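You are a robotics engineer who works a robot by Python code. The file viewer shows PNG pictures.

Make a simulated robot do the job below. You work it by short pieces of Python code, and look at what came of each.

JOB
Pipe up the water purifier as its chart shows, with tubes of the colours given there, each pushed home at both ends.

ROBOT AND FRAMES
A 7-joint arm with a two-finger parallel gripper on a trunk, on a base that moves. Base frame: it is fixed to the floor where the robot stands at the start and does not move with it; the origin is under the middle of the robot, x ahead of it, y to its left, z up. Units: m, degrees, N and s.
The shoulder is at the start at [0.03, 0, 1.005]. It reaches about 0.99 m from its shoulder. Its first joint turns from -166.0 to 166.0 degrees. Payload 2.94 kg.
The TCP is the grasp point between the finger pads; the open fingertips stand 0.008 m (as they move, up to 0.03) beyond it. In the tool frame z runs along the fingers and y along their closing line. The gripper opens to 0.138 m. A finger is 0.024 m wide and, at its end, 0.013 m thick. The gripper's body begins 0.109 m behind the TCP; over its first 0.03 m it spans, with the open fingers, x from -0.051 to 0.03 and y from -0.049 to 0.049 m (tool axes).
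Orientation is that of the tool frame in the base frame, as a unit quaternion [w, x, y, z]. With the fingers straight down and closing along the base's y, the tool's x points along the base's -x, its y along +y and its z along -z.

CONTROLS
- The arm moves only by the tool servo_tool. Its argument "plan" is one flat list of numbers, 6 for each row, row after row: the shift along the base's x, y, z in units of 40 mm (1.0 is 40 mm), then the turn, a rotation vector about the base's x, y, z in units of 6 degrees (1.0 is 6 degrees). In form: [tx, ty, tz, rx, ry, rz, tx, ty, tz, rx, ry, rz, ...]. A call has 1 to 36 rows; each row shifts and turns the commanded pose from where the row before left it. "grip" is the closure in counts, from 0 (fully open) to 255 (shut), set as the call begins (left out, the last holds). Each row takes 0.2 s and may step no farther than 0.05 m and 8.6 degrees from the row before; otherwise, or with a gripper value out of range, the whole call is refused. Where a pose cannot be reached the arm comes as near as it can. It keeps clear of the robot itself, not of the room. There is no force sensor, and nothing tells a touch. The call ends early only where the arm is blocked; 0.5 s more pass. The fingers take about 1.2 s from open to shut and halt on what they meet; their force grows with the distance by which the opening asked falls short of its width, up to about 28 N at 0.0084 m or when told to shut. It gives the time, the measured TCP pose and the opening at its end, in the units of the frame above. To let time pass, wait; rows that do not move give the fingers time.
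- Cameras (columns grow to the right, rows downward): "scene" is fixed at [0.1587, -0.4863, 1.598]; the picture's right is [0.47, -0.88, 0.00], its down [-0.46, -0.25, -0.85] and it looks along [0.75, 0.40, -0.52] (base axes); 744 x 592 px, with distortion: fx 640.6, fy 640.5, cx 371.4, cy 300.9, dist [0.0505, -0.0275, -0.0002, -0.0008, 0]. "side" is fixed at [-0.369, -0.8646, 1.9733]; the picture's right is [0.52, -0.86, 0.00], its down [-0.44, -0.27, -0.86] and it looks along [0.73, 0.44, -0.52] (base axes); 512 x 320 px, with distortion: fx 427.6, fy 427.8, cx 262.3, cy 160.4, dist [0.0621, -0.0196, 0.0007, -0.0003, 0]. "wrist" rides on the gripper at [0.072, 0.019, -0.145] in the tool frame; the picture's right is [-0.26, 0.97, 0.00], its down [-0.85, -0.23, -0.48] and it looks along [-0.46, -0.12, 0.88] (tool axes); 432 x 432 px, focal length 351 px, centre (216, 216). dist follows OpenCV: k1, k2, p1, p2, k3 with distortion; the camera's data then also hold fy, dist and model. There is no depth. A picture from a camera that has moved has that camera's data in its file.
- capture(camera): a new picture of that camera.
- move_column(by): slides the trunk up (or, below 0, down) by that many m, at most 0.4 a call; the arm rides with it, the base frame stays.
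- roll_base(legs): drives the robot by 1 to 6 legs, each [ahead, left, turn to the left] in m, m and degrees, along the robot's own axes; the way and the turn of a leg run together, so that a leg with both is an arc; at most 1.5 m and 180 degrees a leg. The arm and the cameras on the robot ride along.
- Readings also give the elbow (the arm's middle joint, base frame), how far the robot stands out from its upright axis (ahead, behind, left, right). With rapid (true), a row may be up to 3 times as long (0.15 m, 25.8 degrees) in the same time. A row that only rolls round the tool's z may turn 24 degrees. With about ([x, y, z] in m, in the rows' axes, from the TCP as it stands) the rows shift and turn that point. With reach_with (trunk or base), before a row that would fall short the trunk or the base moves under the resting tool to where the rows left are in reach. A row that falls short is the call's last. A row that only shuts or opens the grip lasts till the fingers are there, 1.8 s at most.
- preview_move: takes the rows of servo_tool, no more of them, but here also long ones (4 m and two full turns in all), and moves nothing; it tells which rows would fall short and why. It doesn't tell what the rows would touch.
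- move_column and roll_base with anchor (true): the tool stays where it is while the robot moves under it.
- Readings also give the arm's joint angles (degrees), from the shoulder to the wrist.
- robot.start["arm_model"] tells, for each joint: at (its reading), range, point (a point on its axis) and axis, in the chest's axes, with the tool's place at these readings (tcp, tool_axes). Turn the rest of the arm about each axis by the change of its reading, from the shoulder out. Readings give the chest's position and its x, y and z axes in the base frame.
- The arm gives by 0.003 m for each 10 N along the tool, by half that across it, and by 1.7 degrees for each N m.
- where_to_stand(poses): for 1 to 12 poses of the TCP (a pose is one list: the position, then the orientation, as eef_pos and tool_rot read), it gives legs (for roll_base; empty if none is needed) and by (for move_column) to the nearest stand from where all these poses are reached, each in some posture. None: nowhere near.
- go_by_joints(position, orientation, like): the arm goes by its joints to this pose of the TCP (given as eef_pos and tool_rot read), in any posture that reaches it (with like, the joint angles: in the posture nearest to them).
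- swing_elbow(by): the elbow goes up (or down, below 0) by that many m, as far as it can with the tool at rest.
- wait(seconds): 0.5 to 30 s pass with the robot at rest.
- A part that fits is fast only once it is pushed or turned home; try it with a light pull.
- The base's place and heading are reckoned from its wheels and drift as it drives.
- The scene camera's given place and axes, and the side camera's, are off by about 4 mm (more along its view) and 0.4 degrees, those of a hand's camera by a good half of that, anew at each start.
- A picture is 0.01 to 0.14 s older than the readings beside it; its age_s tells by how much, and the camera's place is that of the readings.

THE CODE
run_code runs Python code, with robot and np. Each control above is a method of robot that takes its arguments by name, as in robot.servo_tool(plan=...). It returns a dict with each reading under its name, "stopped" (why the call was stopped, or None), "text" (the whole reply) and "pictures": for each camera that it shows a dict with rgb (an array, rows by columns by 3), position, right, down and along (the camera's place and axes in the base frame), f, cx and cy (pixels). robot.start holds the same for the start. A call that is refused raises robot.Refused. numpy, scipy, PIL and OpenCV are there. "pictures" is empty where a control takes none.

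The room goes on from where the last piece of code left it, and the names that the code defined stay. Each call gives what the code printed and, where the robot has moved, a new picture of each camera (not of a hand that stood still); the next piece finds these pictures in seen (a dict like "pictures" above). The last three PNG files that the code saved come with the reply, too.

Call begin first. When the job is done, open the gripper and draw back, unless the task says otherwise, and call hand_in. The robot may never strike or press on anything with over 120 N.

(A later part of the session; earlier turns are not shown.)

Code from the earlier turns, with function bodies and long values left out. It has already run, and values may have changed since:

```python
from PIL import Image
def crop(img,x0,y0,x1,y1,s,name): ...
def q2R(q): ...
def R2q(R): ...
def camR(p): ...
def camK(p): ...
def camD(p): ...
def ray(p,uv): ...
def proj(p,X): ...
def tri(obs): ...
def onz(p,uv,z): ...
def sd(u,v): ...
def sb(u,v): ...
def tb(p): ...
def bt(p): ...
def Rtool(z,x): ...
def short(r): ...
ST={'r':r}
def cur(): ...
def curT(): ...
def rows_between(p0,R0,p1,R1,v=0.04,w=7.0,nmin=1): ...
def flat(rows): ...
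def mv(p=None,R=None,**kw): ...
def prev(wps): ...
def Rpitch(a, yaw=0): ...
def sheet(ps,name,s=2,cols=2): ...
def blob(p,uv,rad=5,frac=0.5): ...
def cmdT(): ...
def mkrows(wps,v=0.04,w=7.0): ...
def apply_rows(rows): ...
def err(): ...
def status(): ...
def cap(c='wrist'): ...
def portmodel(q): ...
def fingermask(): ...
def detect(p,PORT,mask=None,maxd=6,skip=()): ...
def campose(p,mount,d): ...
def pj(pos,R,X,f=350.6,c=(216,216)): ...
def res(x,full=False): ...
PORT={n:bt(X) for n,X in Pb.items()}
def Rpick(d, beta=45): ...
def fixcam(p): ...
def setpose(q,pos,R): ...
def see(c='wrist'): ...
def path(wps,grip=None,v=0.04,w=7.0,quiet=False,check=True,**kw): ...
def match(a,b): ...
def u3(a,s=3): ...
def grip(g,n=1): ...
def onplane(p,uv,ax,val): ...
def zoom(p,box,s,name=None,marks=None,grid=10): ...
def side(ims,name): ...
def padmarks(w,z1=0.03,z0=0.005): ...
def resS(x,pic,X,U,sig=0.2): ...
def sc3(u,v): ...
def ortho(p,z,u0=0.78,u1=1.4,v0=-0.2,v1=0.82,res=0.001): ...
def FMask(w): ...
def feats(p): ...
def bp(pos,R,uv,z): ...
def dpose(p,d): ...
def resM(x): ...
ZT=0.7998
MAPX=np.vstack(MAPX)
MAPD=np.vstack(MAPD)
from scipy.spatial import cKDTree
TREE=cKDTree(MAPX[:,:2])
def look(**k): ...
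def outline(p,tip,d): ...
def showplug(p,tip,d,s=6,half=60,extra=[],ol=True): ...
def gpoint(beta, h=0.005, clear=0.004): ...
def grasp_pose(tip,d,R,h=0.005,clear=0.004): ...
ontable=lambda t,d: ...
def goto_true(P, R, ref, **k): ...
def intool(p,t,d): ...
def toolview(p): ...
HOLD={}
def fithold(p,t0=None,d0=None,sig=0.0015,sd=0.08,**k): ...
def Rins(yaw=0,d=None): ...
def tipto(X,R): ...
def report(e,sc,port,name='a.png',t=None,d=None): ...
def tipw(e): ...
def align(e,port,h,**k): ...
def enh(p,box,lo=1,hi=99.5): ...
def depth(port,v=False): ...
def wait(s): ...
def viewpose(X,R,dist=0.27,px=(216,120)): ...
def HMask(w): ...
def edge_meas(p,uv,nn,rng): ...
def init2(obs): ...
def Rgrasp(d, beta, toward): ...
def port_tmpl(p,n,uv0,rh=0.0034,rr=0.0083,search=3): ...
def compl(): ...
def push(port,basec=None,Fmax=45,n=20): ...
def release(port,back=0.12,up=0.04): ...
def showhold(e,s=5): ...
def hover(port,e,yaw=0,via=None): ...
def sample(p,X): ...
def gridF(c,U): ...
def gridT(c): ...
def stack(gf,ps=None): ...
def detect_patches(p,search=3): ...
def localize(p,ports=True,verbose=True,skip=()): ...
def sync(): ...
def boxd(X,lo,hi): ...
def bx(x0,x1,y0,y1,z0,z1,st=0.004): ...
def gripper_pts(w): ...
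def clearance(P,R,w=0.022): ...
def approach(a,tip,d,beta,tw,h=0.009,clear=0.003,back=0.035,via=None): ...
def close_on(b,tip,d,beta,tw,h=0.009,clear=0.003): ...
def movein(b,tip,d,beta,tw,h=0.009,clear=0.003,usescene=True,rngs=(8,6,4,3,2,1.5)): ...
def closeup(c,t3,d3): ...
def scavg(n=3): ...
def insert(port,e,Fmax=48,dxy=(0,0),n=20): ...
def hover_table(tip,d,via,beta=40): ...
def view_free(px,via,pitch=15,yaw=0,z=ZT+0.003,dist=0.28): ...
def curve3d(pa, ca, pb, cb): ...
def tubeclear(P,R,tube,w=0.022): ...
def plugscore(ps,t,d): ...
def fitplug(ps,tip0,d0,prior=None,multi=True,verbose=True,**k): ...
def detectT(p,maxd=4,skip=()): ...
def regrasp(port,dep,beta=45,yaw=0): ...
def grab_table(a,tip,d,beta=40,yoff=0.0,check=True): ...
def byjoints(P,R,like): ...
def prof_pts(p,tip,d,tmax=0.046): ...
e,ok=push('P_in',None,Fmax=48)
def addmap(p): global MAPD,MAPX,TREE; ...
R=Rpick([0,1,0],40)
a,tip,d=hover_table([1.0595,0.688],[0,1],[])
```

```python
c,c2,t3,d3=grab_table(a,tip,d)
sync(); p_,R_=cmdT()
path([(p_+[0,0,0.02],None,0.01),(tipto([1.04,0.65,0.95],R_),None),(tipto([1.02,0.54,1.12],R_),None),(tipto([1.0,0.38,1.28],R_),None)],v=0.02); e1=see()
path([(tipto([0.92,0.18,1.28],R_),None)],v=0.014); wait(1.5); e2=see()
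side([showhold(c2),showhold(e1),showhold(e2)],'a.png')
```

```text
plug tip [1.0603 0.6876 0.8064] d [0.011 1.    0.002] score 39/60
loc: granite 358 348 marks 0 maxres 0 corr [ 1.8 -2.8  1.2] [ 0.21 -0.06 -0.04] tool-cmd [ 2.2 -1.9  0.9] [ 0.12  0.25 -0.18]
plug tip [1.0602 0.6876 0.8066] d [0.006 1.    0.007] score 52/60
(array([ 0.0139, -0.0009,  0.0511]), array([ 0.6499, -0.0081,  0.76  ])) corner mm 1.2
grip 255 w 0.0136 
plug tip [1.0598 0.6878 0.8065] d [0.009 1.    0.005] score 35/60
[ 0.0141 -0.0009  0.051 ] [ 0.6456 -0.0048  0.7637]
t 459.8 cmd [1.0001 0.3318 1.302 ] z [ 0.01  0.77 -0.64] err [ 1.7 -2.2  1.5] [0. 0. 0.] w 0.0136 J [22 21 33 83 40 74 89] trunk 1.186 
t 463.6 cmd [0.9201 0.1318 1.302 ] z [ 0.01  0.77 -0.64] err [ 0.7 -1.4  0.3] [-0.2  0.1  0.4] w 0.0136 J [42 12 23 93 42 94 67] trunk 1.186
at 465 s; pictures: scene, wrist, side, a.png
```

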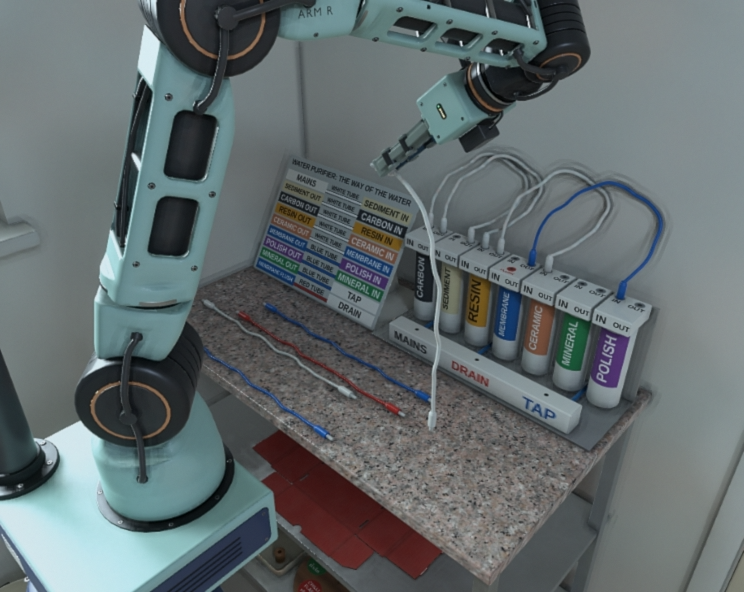

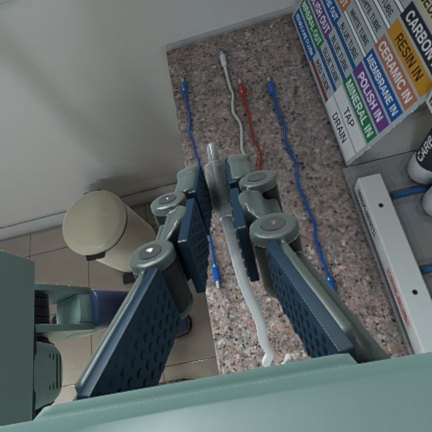

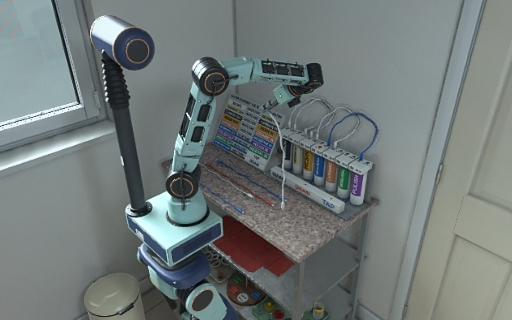

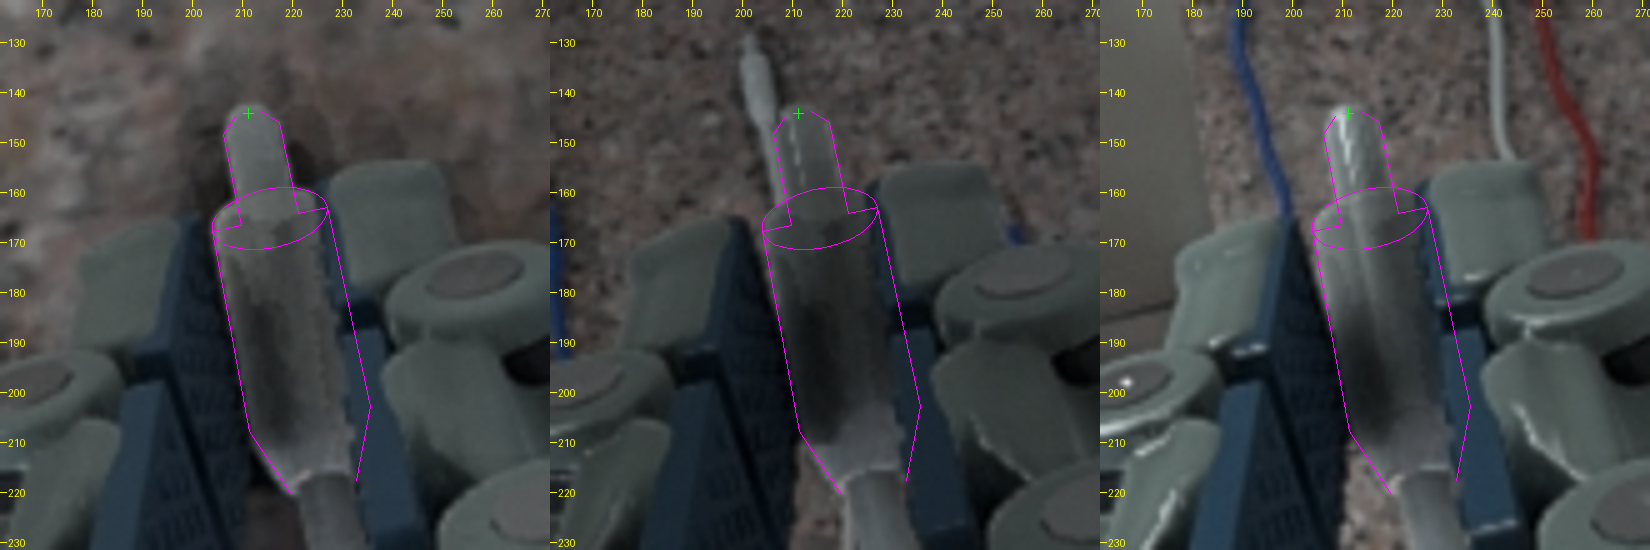

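```python
sync(); p_,R_=cmdT(); R=Rins(0)
path([(tipto([0.92,0.175,1.24],R_),None,0.012),(tipto([0.94,0.195,1.17],R_),None,0.012),(tipto([1.05,0.19,1.02],R),R,0.012)],w=5)
e=look(); sc1=see('scene')
e,sc=hover('M_in',e,via=[-0.09,-0.003,0.012])
side([zoom(sc1,(340,130,640,520),2,grid=20),zoom(sc,(340,130,640,520),2,grid=20)],'b.png')
```

```text
t 474.7 cmd [1.0278 0.1906 1.0681] z [ 0.65  0.   -0.76] err [ 0.6 -0.8 -0.5] [0.3 0.  0.2] w 0.0136 J [-29  14 -16 128 -95   5 108] trunk 1.186 
loc: granite 40 40 marks 6 maxres 0.4 corr [-0.  -0.3  0.4] [-0.04  0.03 -0.04] tool-cmd [ 0.6 -1.5  0.3] [0.24 0.11 0.17]
t 479.5 cmd [1.2469 0.1255 1.0747] z [ 0.65  0.   -0.76] err [ 1.1 -1.3 -0.6] [0.3 0.  0.2] w 0.0136 J [ 17  43  30  82 -50  24  39] trunk 1.186 
loc: granite 0 0 marks 9 maxres 0.4 corr [-1.  -0.2  0.5] [-0.03  0.01  0.03] tool-cmd [ 0.1 -1.4  0.9] [0.19 0.03 0.22]
tip-port mm [-0.5  0.3 12.5] d [-0.     0.003 -1.   ]
at 480 s; pictures: scene, wrist, side, a.png, b.png
```

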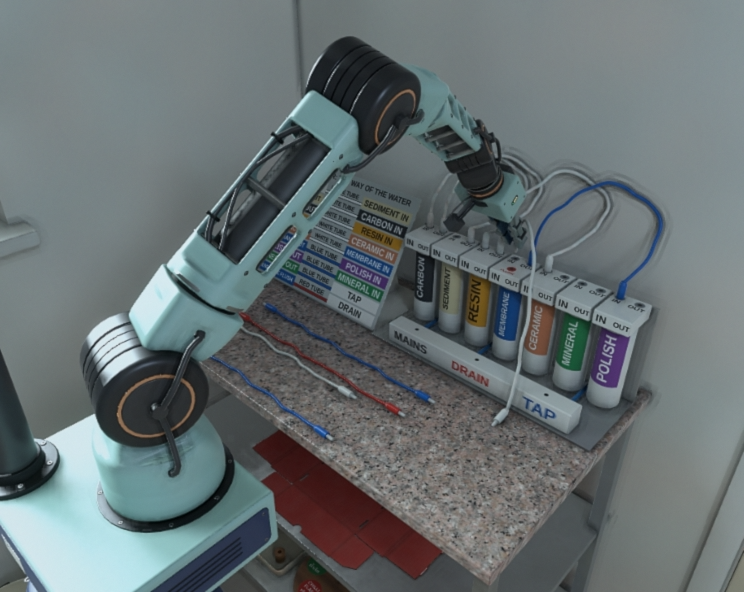

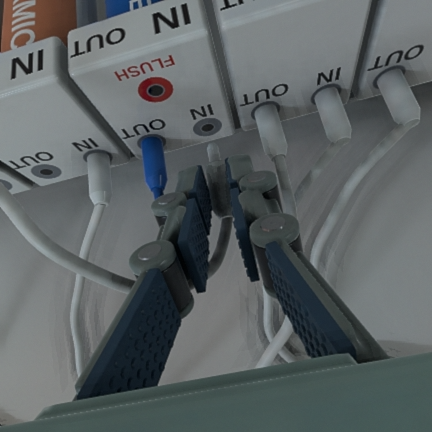

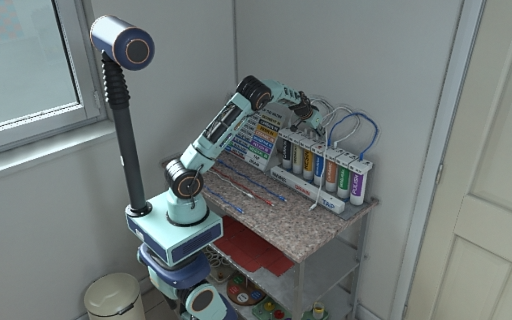

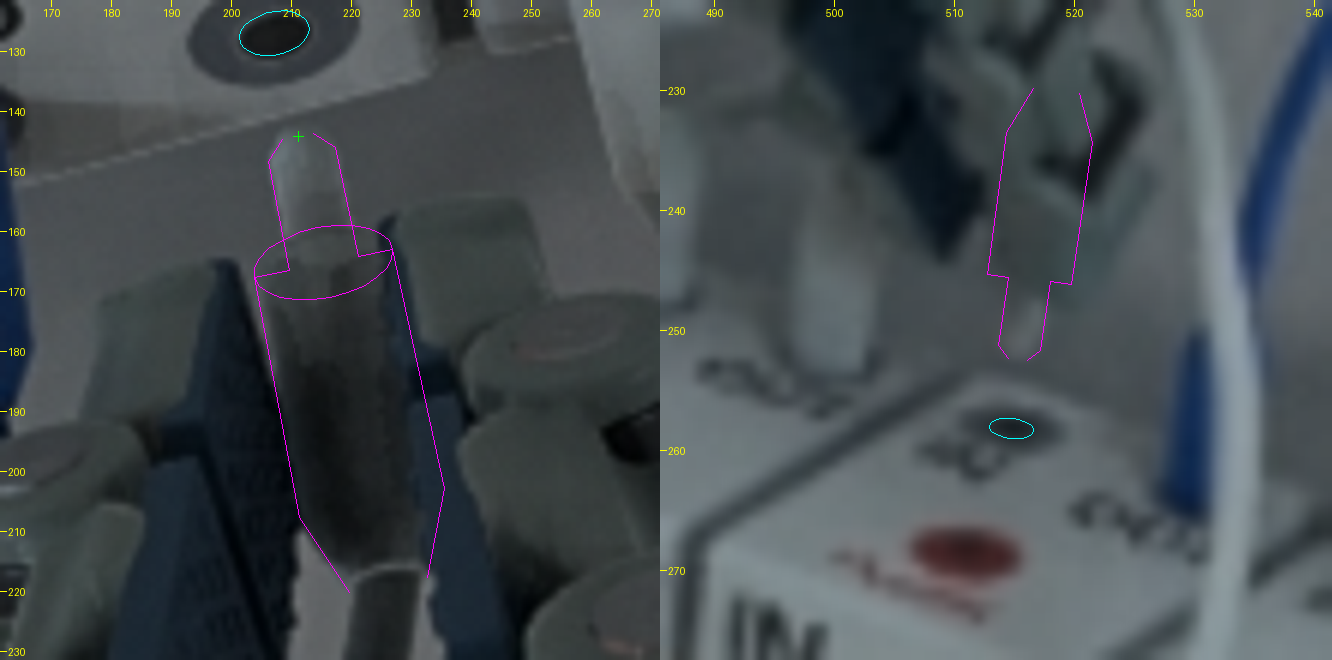

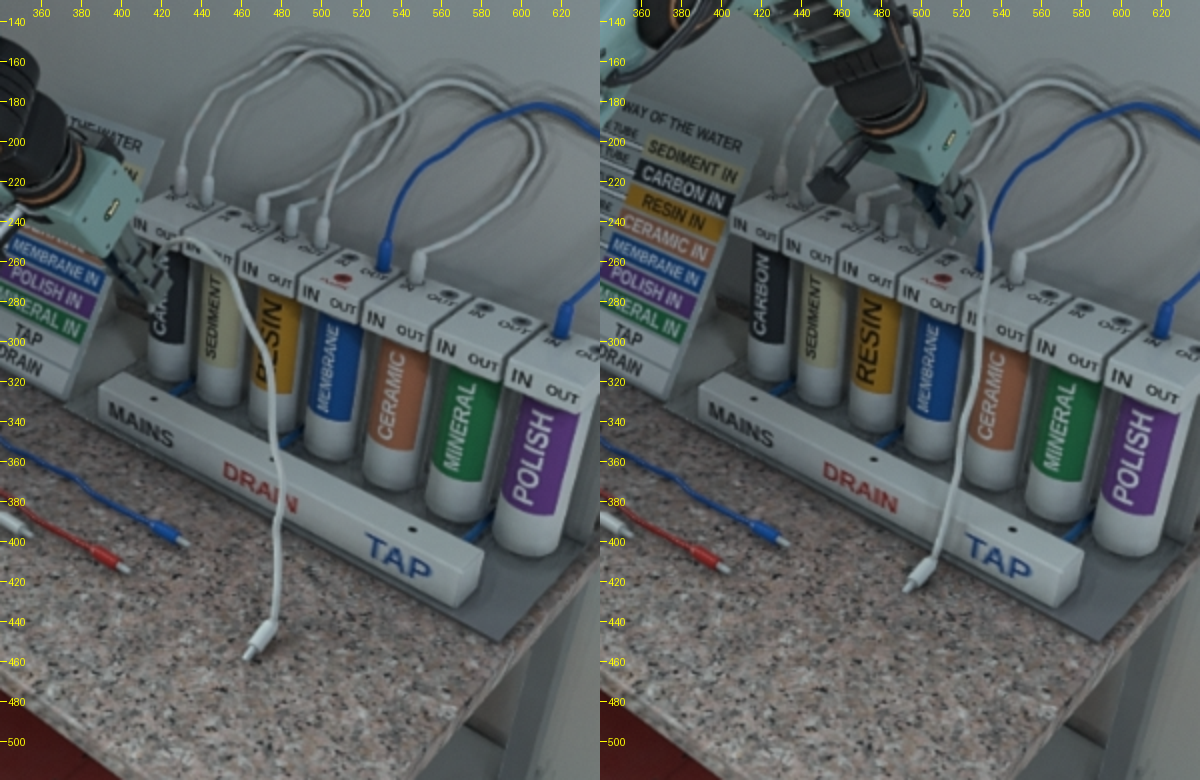

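```python
e,ok=insert('M_in',e); print(ok); Image.open('a.png').save('b.png')
assert ok
release('M_in'); sync()
a,sc=view_free((492,425),[([1.02,0.12,1.07],Rpitch(25,0))],z=ZT+0.005)
```

```text
hover [ 0.7 -0.1  4. ] marks {'Ce_out': 0.0, 'FL': 0.5, 'tI2': 0.0, 'tO2': 0.1, 'tI3': 0.1, 'tO3': 0.2, 'fI3': 0.1, 'fO3': 0.0, 'tI4': 0.4}
 3.9(-0.3,-0.2) F-2; 5.3(-0.4,-0.2) F5; 8.4(-0.4,-0.2) F4; 9.2(-0.4,-0.2) F13; 10.1(-0.3,-0.2) F21; 13.5(-0.3,-0.2) F20; 14.6(-0.1,-0.2) F27; 14.6(-0.1,-0.2) F33; 14.7(0.0,-0.2) F39;
pull test: depth 14.7 -> 14.7, F~-8
True
grip 216 w 0.0211 
t 499.1 cmd [1.1267 0.1246 1.0865] z [ 0.65  0.   -0.76] err [ 0.6 -1.7 -0.4] [-0.  -0.2 -0. ] w 0.0211 J [ 13  23  19 110 -52  11  50] trunk 1.185 
[1.0558 0.0051 0.8048]
t 502.1 cmd [1.0448 0.0131 0.9471] z [ 0.26  0.   -0.97] err [0.4 0.9 0.7] [0.  0.2 0.1] w 0.0211 J [ 36  40  34 106 -39  29  20] trunk 1.186 
loc: granite 478 477 marks 1 maxres 0.0 corr [ 0.  -0.2  0.6] [ 0.    0.01 -0.01] tool-cmd [-0.5 -0.7  0.2] [ 0.03  0.04 -0.  ]
at 502 s; pictures: scene, wrist, side, b.png, a.png
```

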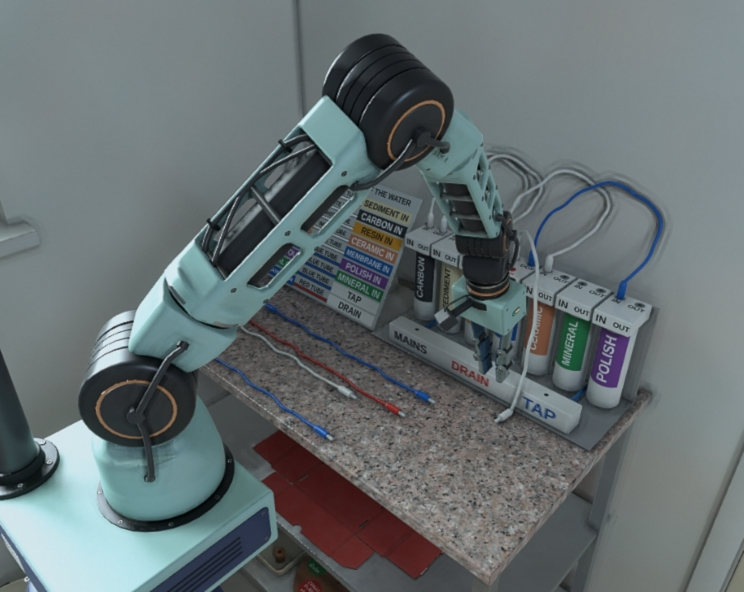

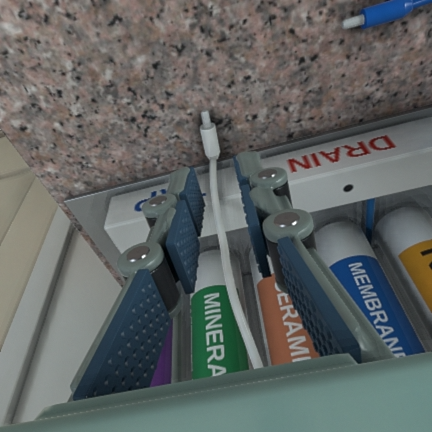

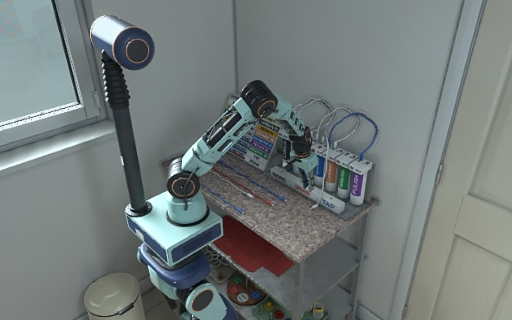

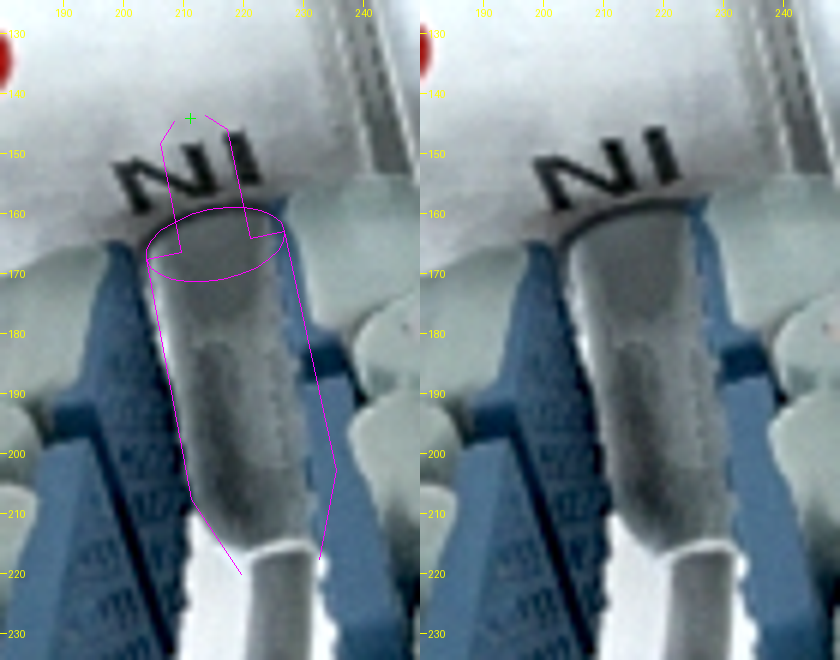

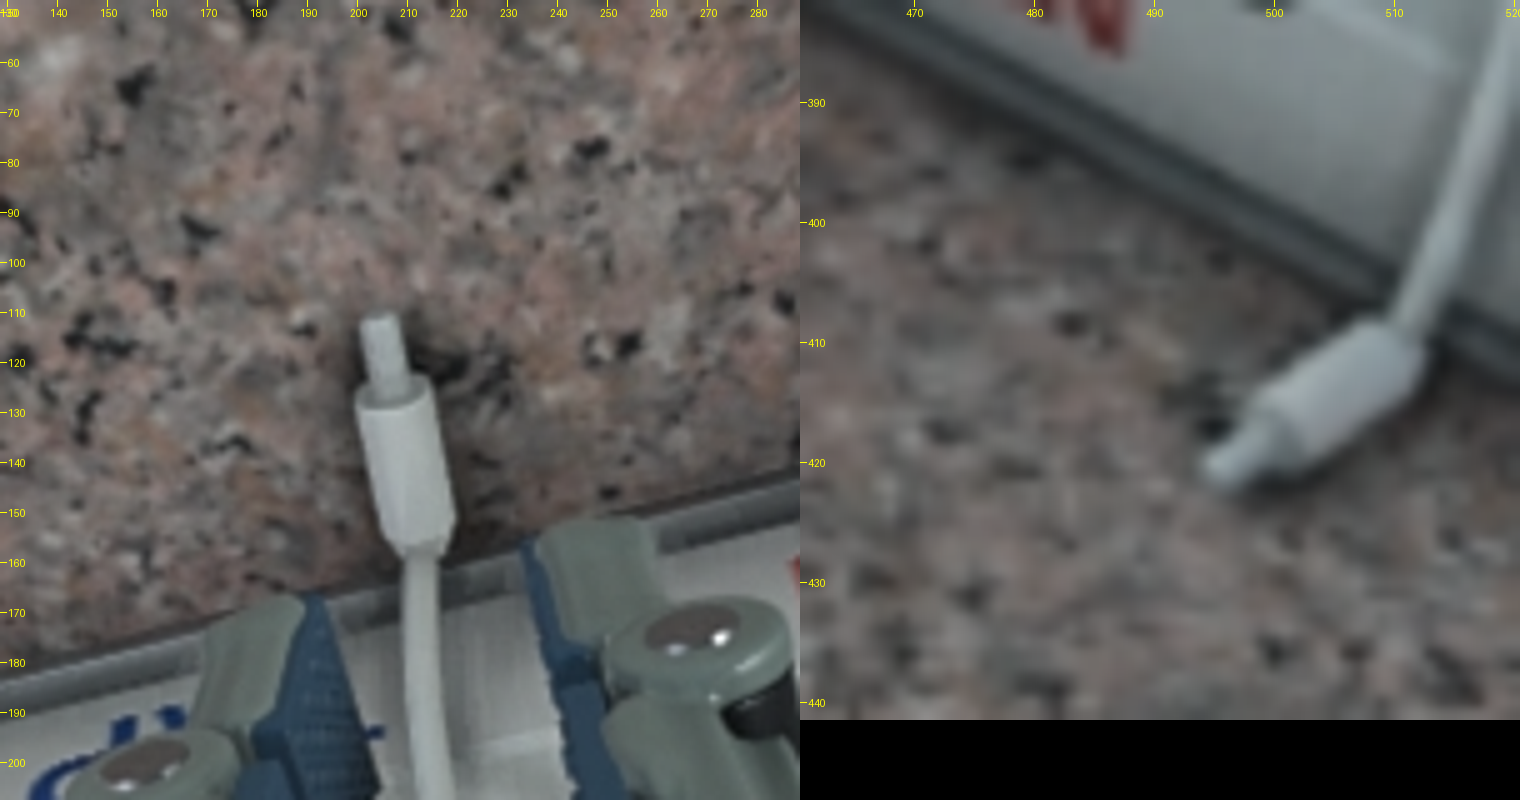

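```python
r=robot.swing_elbow(by=0.08); ST['r']=r; sync(); status()
a=look(); sc=see('scene')
tip,d=init2([(a,(204.3,111),(213,158)),(sc,(495,421),(511,409.5))])
tip,d=fitplug([a,sc],tip,d)
side([showplug(a,tip,d,6,50),showplug(sc,tip,d,12,25)],'a.png')
for beta in (84,87,90):
    R=Rgrasp(d,beta,[0,0,-1]); P,g,dt=grasp_pose(tip,d,R,h=0.0056,clear=0.001); print(beta,R[:,2].round(2),clearance(P,R))
```

```text
t 503.3 cmd [1.0454 0.0139 0.9479] z [ 0.26  0.   -0.97] err [0. 0. 0.] [0. 0. 0.] w 0.0211 J [ 22  36  16 106 -15  25   2] trunk 1.185 
loc: granite 484 483 marks 1 maxres 0.0 corr [ 0.1 -0.2  0.6] [ 0.    0.04 -0.01] tool-cmd [-0.5 -0.7  0.2] [0.04 0.13 0.02]
init [1.0667 0.0062 0.8063] [-0.99  0.1  -0.03] [array([ 0., -0.]), array([ 0., -0.])]
plug tip [1.0658 0.0061 0.8065] d [-0.996  0.092  0.01 ] score 94/120
84 [-0.11  0.01 -0.99] {'finger': ('table', 0.7), 'knuckle': ('bar', 8.9), 'body': ('heads', 15.9), 'cam': ('bar', 134.6)}
87 [-0.06  0.01 -1.  ] {'finger': ('table', 0.7), 'knuckle': ('bar', 11.1), 'body': ('heads', 26.9), 'cam': ('bar', 136.4)}
90 [-0.01  0.   -1.  ] {'finger': ('table', 0.7), 'knuckle': ('bar', 13.3), 'body': ('heads', 38.3), 'cam': ('bar', 138.4)}
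at 503 s; pictures: scene, wrist, side, a.png
```

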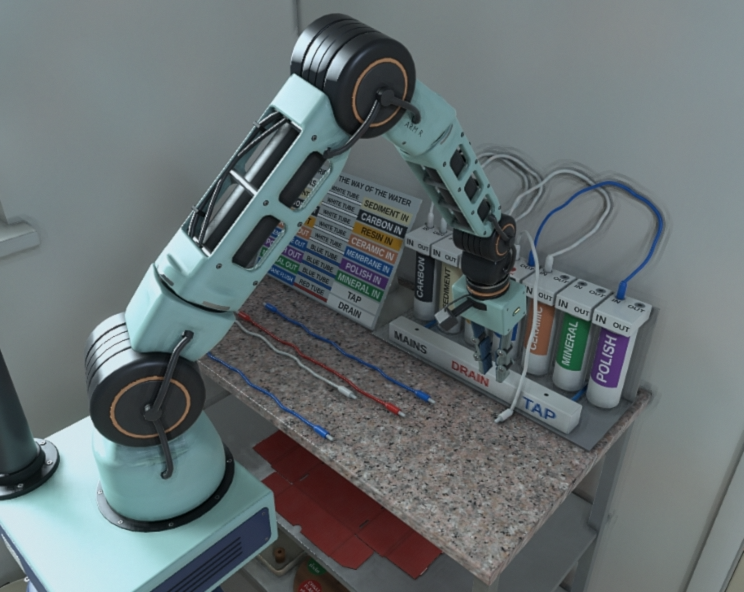

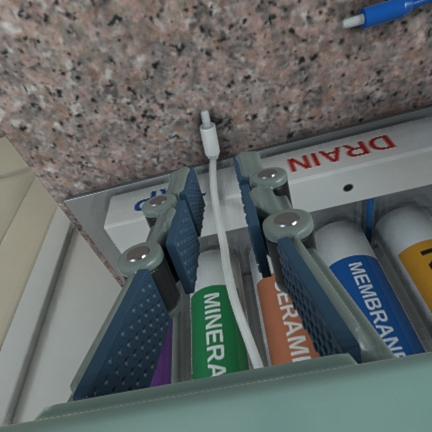

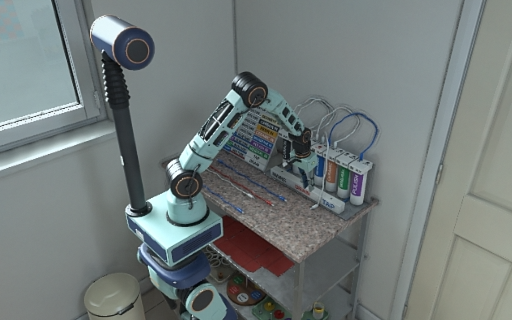

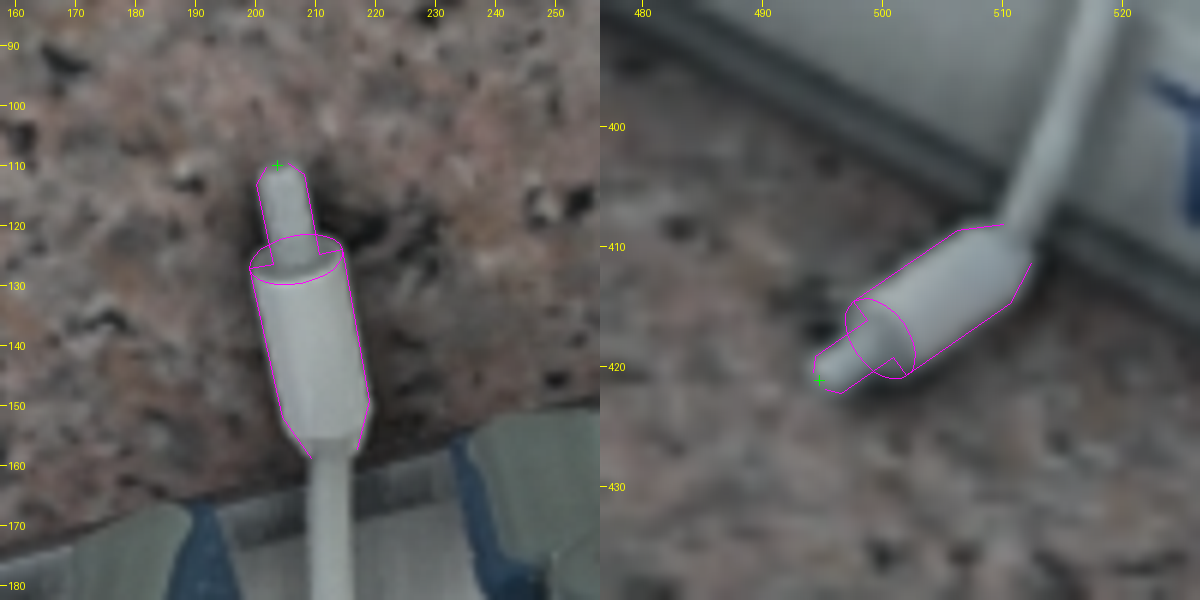

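```python
def flatten(t,d):
    t=np.array(t);d=np.array(d)
    if abs(d[2])<0.08 and abs(t[2]-ZT-0.0065)<0.0015: t[2]=ZT+0.0065; d[2]=0; d/=np.linalg.norm(d)
    return t,d
gp=dict(beta=85,tw=[0,0,-1],h=0.0056,clear=0.002)
b,tip2,d2=approach(a,*flatten(tip,d),back=0.025,**gp); Image.open('a.png').save('b.png')
c,t3,d3=movein(b,*flatten(tip2,d2),**gp)
```

```text
{'finger': ('table', 0.9), 'knuckle': ('bar', 9.0), 'body': ('heads', 20.6), 'cam': ('bar', 135.3)}
t 505.0 cmd [1.099  0.0038 0.8554] z [-0.08  0.01 -1.  ] err [-1.   0.2  0.2] [0.1 0.3 0.1] w 0.0211 J [ 15  63  12  66 -13  57   4] trunk 1.185 
loc: granite 311 308 marks 0 maxres 0 corr [0.8 0.1 0.7] [ 0.02  0.04 -0.04] tool-cmd [ 0.4 -0.3  1.3] [-0.02  0.18  0.01]
plug tip [1.0647 0.0063 0.8068] d [-0.994  0.108  0.028] score 96/120
in tool (array([ 0.0304, -0.0003,  0.0528]), array([0.9981, 0.0161, 0.06  ])) moved mm [-1.2  0.3  0.5]
{'finger': ('table', 0.9), 'knuckle': ('bar', 9.7), 'body': ('heads', 21.5), 'cam': ('bar', 135.5)}
t 506.1 cmd [1.0948 0.004  0.8293] z [-0.08  0.01 -1.  ] err [ 0.7 -1.   0.5] [-0.1  0.1  0. ] w 0.0211 J [ 15  65  11  67 -13  54   5] trunk 1.185 
loc: granite 287 282 marks 0 maxres 0 corr [0.7 0.4 0.8] [-0.03  0.02 -0.08] tool-cmd [ 0.3 -0.5  1.4] [-0.13  0.13 -0.08]
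plug tip [1.059  0.0073 0.8064] d [-0.989  0.145  0.005] score 86/120
in tool [ 0.0341 -0.0001  0.0273] [0.996 0.036 0.08 ] planned [0.0284 0.     0.0269] [0.996 0.    0.087] moved mm [-5.7  1.   0.1]
at 506 s; pictures: scene, wrist, side, b.png, a.png
```

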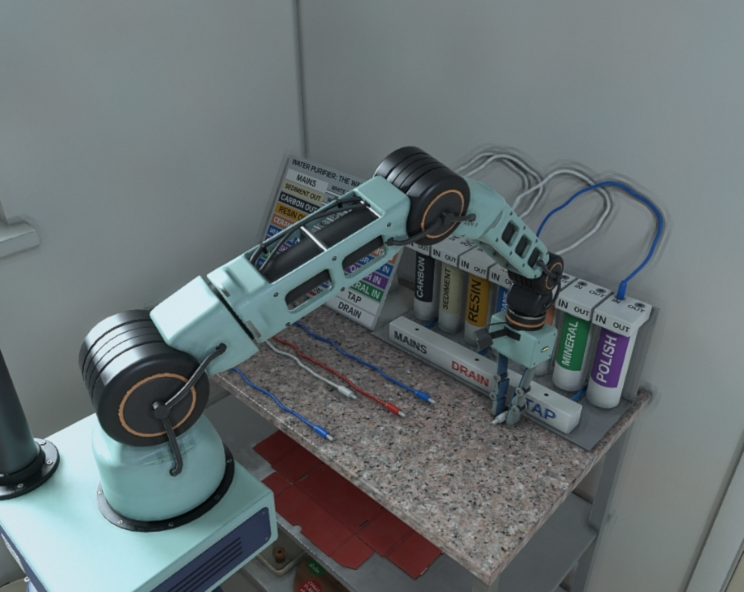

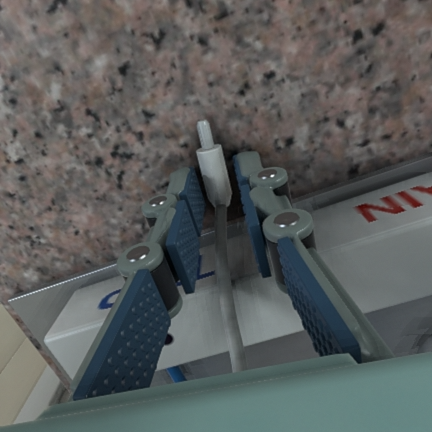

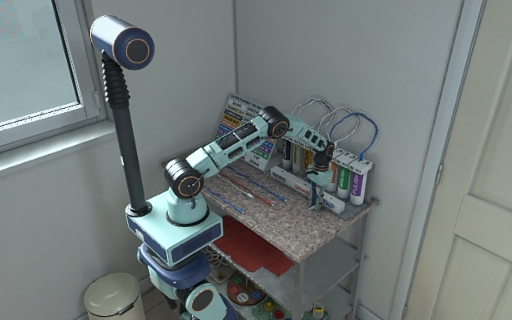

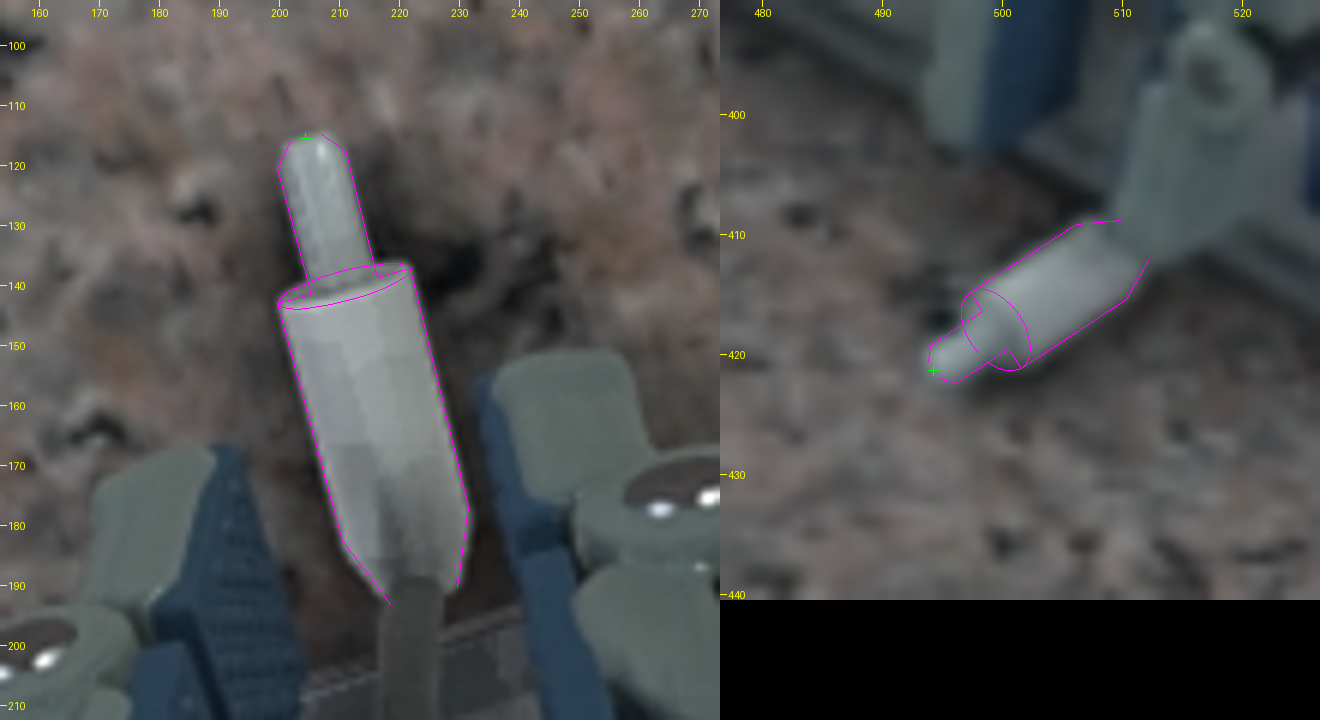

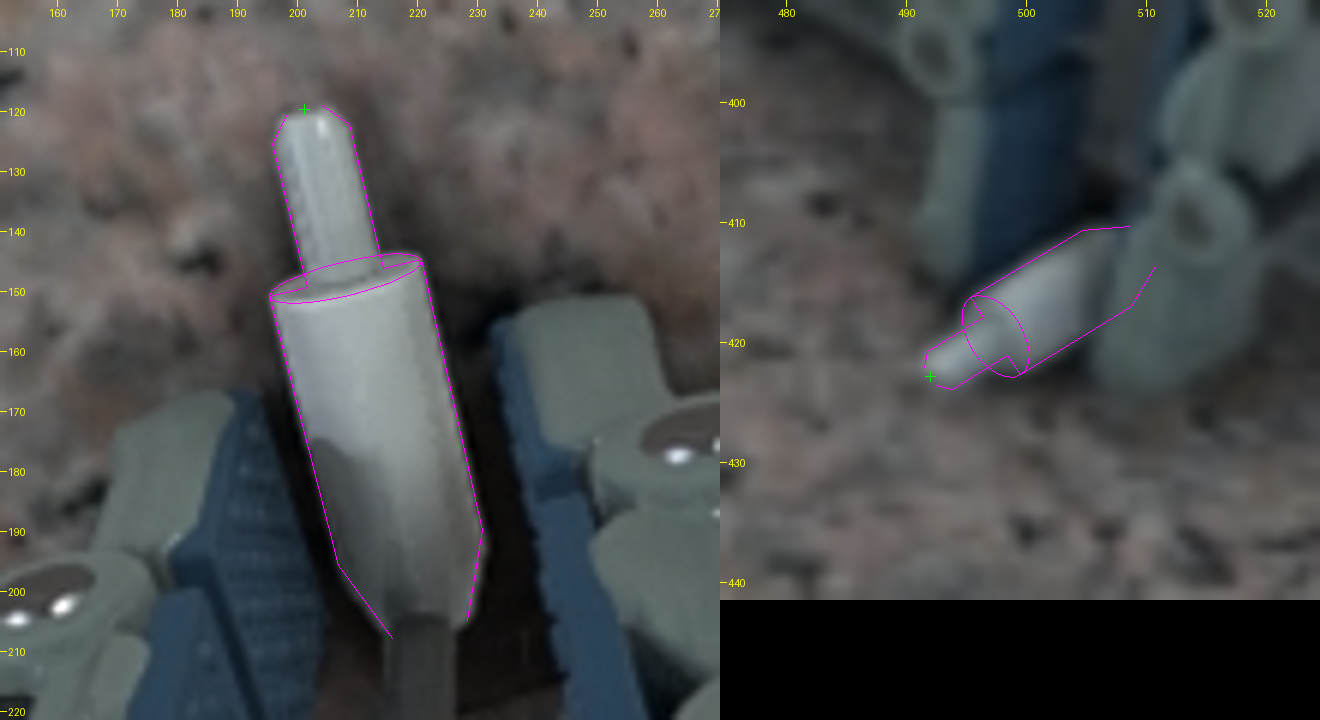

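```python
c,t3,d3=movein(c,*flatten(t3,d3),**gp)
print(t3,d3)
```

```text
{'finger': ('table', 0.9), 'knuckle': ('bar', 14.3), 'body': ('heads', 26.5), 'cam': ('bar', 137.4)}
t 506.6 cmd [1.0891 0.0039 0.8293] z [-0.08  0.01 -1.  ] err [-1.8 -0.4  1.7] [ 0.1  0.4 -0.1] w 0.0211 J [ 15  65  11  68 -12  53   6] trunk 1.185 
loc: granite 304 300 marks 0 maxres 0 corr [ 1.2 -0.7  0.3] [ 0.01  0.03 -0.02] tool-cmd [-0.1 -0.3  1.5] [ 0.1   0.42 -0.03]
plug tip [1.059  0.0074 0.8065] d [-0.989  0.146  0.001] score 84/120
in tool [ 0.0279 -0.0007  0.027 ] [0.996 0.002 0.092] planned [0.0284 0.     0.0269] [0.996 0.    0.087] moved mm [0.  0.  0.2]
[1.059  0.0074 0.8065] [-0.9893  0.1459  0.0011]
at 507 s; pictures: scene, wrist, side, a.png
```

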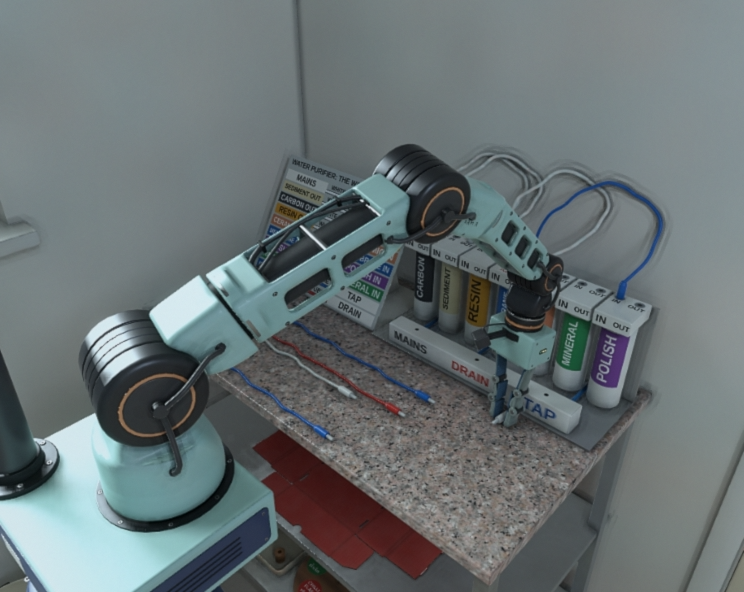

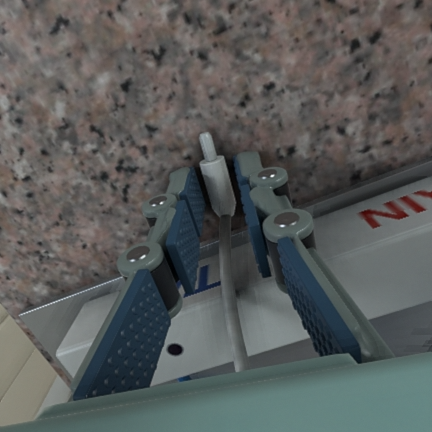

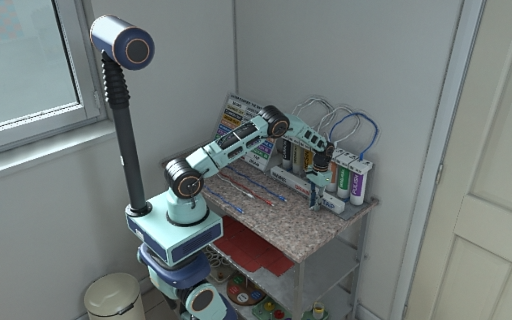

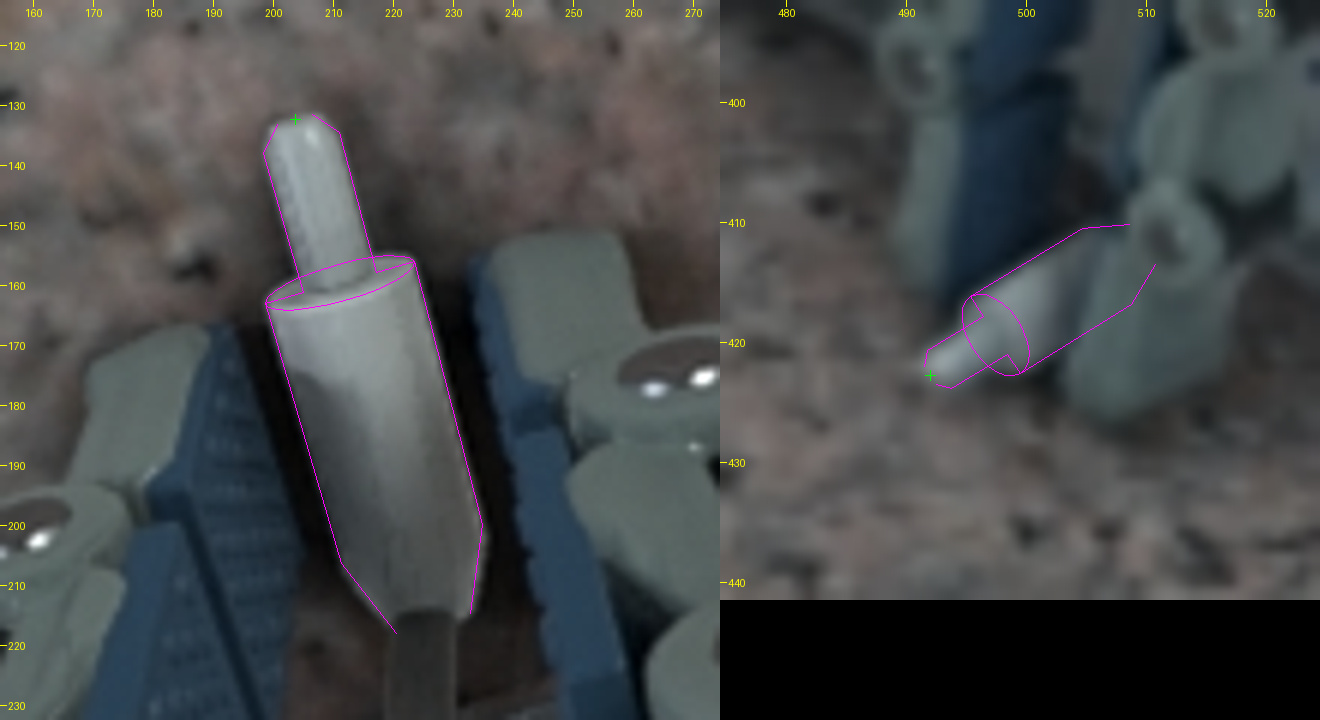

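```python
tt,dd=intool(c,t3,d3)
print(tt,dd)
c2=closeup(c,t3,d3)
print(HOLD)
```

```text
[ 0.0279 -0.0007  0.027 ] [0.9958 0.0019 0.0917]
grip 255 w 0.0125 
plug tip [1.0594 0.0071 0.8061] d [-0.989  0.145  0.013] score 31/60
[ 0.0276 -0.0006  0.0271] [0.9968 0.0001 0.0798]
{'t': array([ 0.0276, -0.0006,  0.0271]), 'd': array([0.9968, 0.0001, 0.0798]), 't0': array([ 0.0144, -0.0006,  0.0513]), 'd0': array([0.6538, 0.0005, 0.7567])}
at 507 s; pictures: scene, wrist, side, b.png
```

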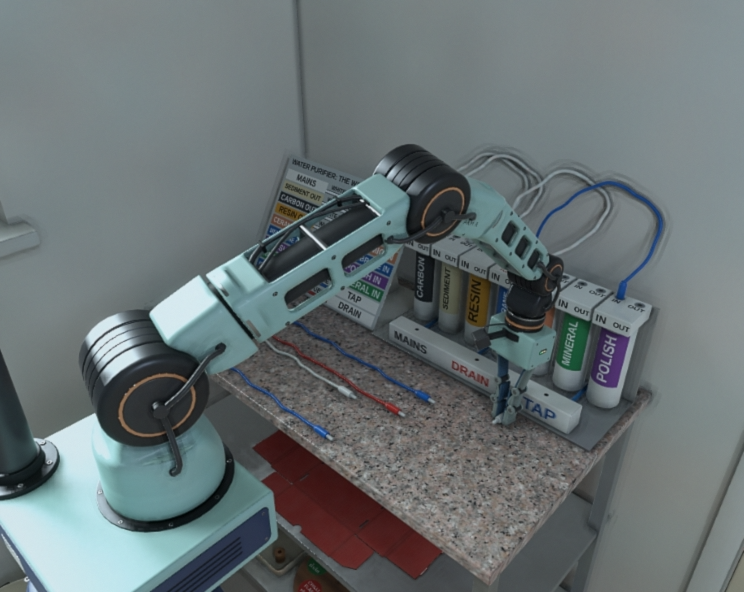

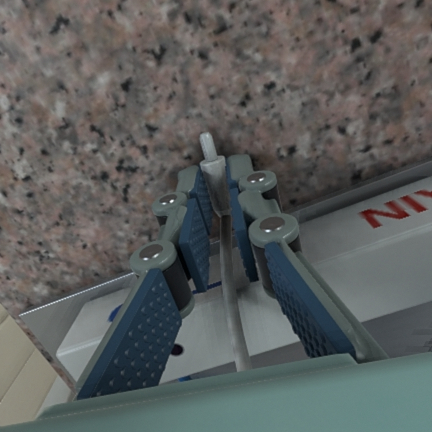

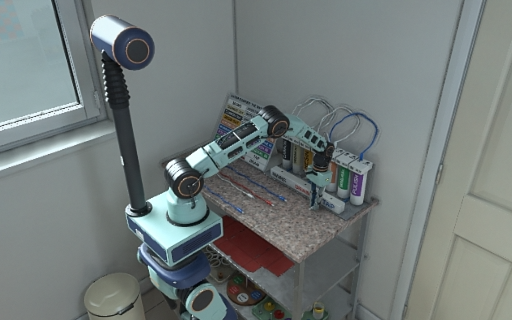

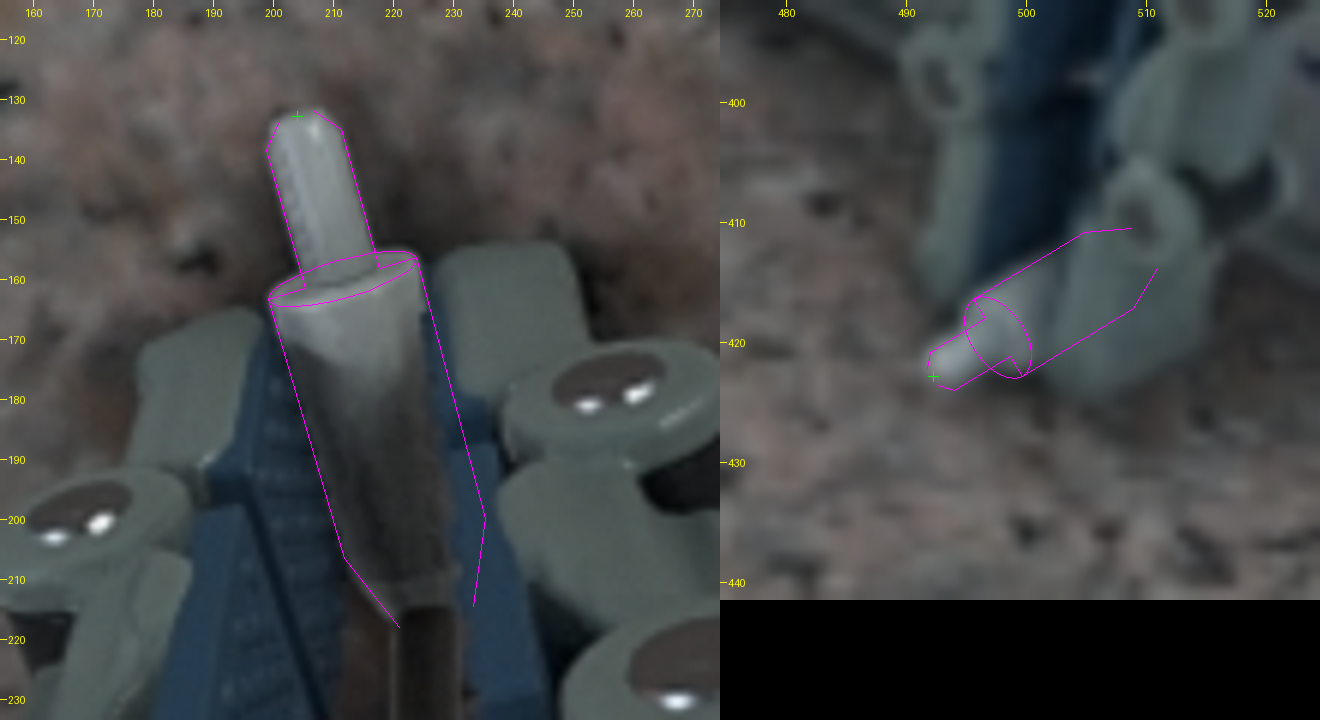

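```python
HOLD['t']=np.array([0.0278,-0.0006,0.0270]); HOLD['d']=np.array([0.9962,0,0.087]); HOLD['d']/=np.linalg.norm(HOLD['d'])
sync()
p_,R_=cmdT()
V=PORT['Ce_out'][1]
R=Rins(0)
path([(p_+[-0.006,0,0.02],R_),(p_+[-0.02,0,0.06],R_),(tipto([1.09,V,0.98],R),R),(tipto([1.15,V,1.045],R),R)],w=5)
e=look()
showhold(e)
```

```text
t 513.2 cmd [1.1255 0.0191 1.075 ] z [ 1.   -0.   -0.09] err [ 1.4 -0.3  0.3] [-0.2 -0.3  0.2] w 0.0125 J [ 17  41   5 128 -14 -74  -1] trunk 1.185 
loc: granite 0 0 marks 5 maxres 0.0 corr [-0.5 -0.2 -1.1] [ 0.    0.04 -0.03] tool-cmd [ 0.1 -1.  -0.7] [-0.18 -0.24  0.15]
at 513 s; pictures: scene, wrist, side
```

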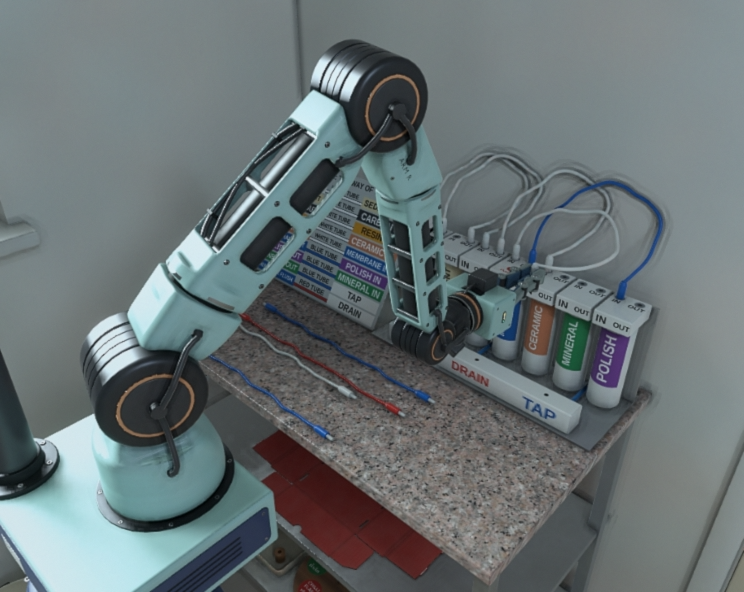

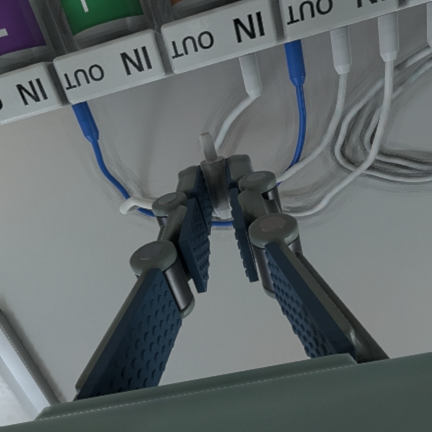

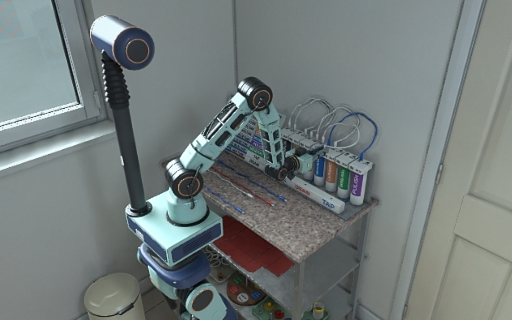

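```python
e,sc=hover('Ce_out',e,via=[-0.05,0,0.025])
```

```text
t 515.7 cmd [1.2451 0.0201 1.0577] z [ 1.   -0.   -0.09] err [ 0.2  1.4 -4.1] [-0.2 -0.1  0.3] w 0.0125 J [ 14  52   6 104 -12 -60   0] trunk 1.185 
loc: granite 0 0 marks 3 maxres 0.5 corr [ 0.4 -0.1  0.5] [ 0.08 -0.02 -0.01] tool-cmd [-0.2  0.7 -2.7] [-0.15 -0.19  0.23]
tip-port mm [-0.2  1.7 10.1] d [ 0.003 -0.003 -1.   ]
at 516 s; pictures: scene, wrist, side, a.png
```

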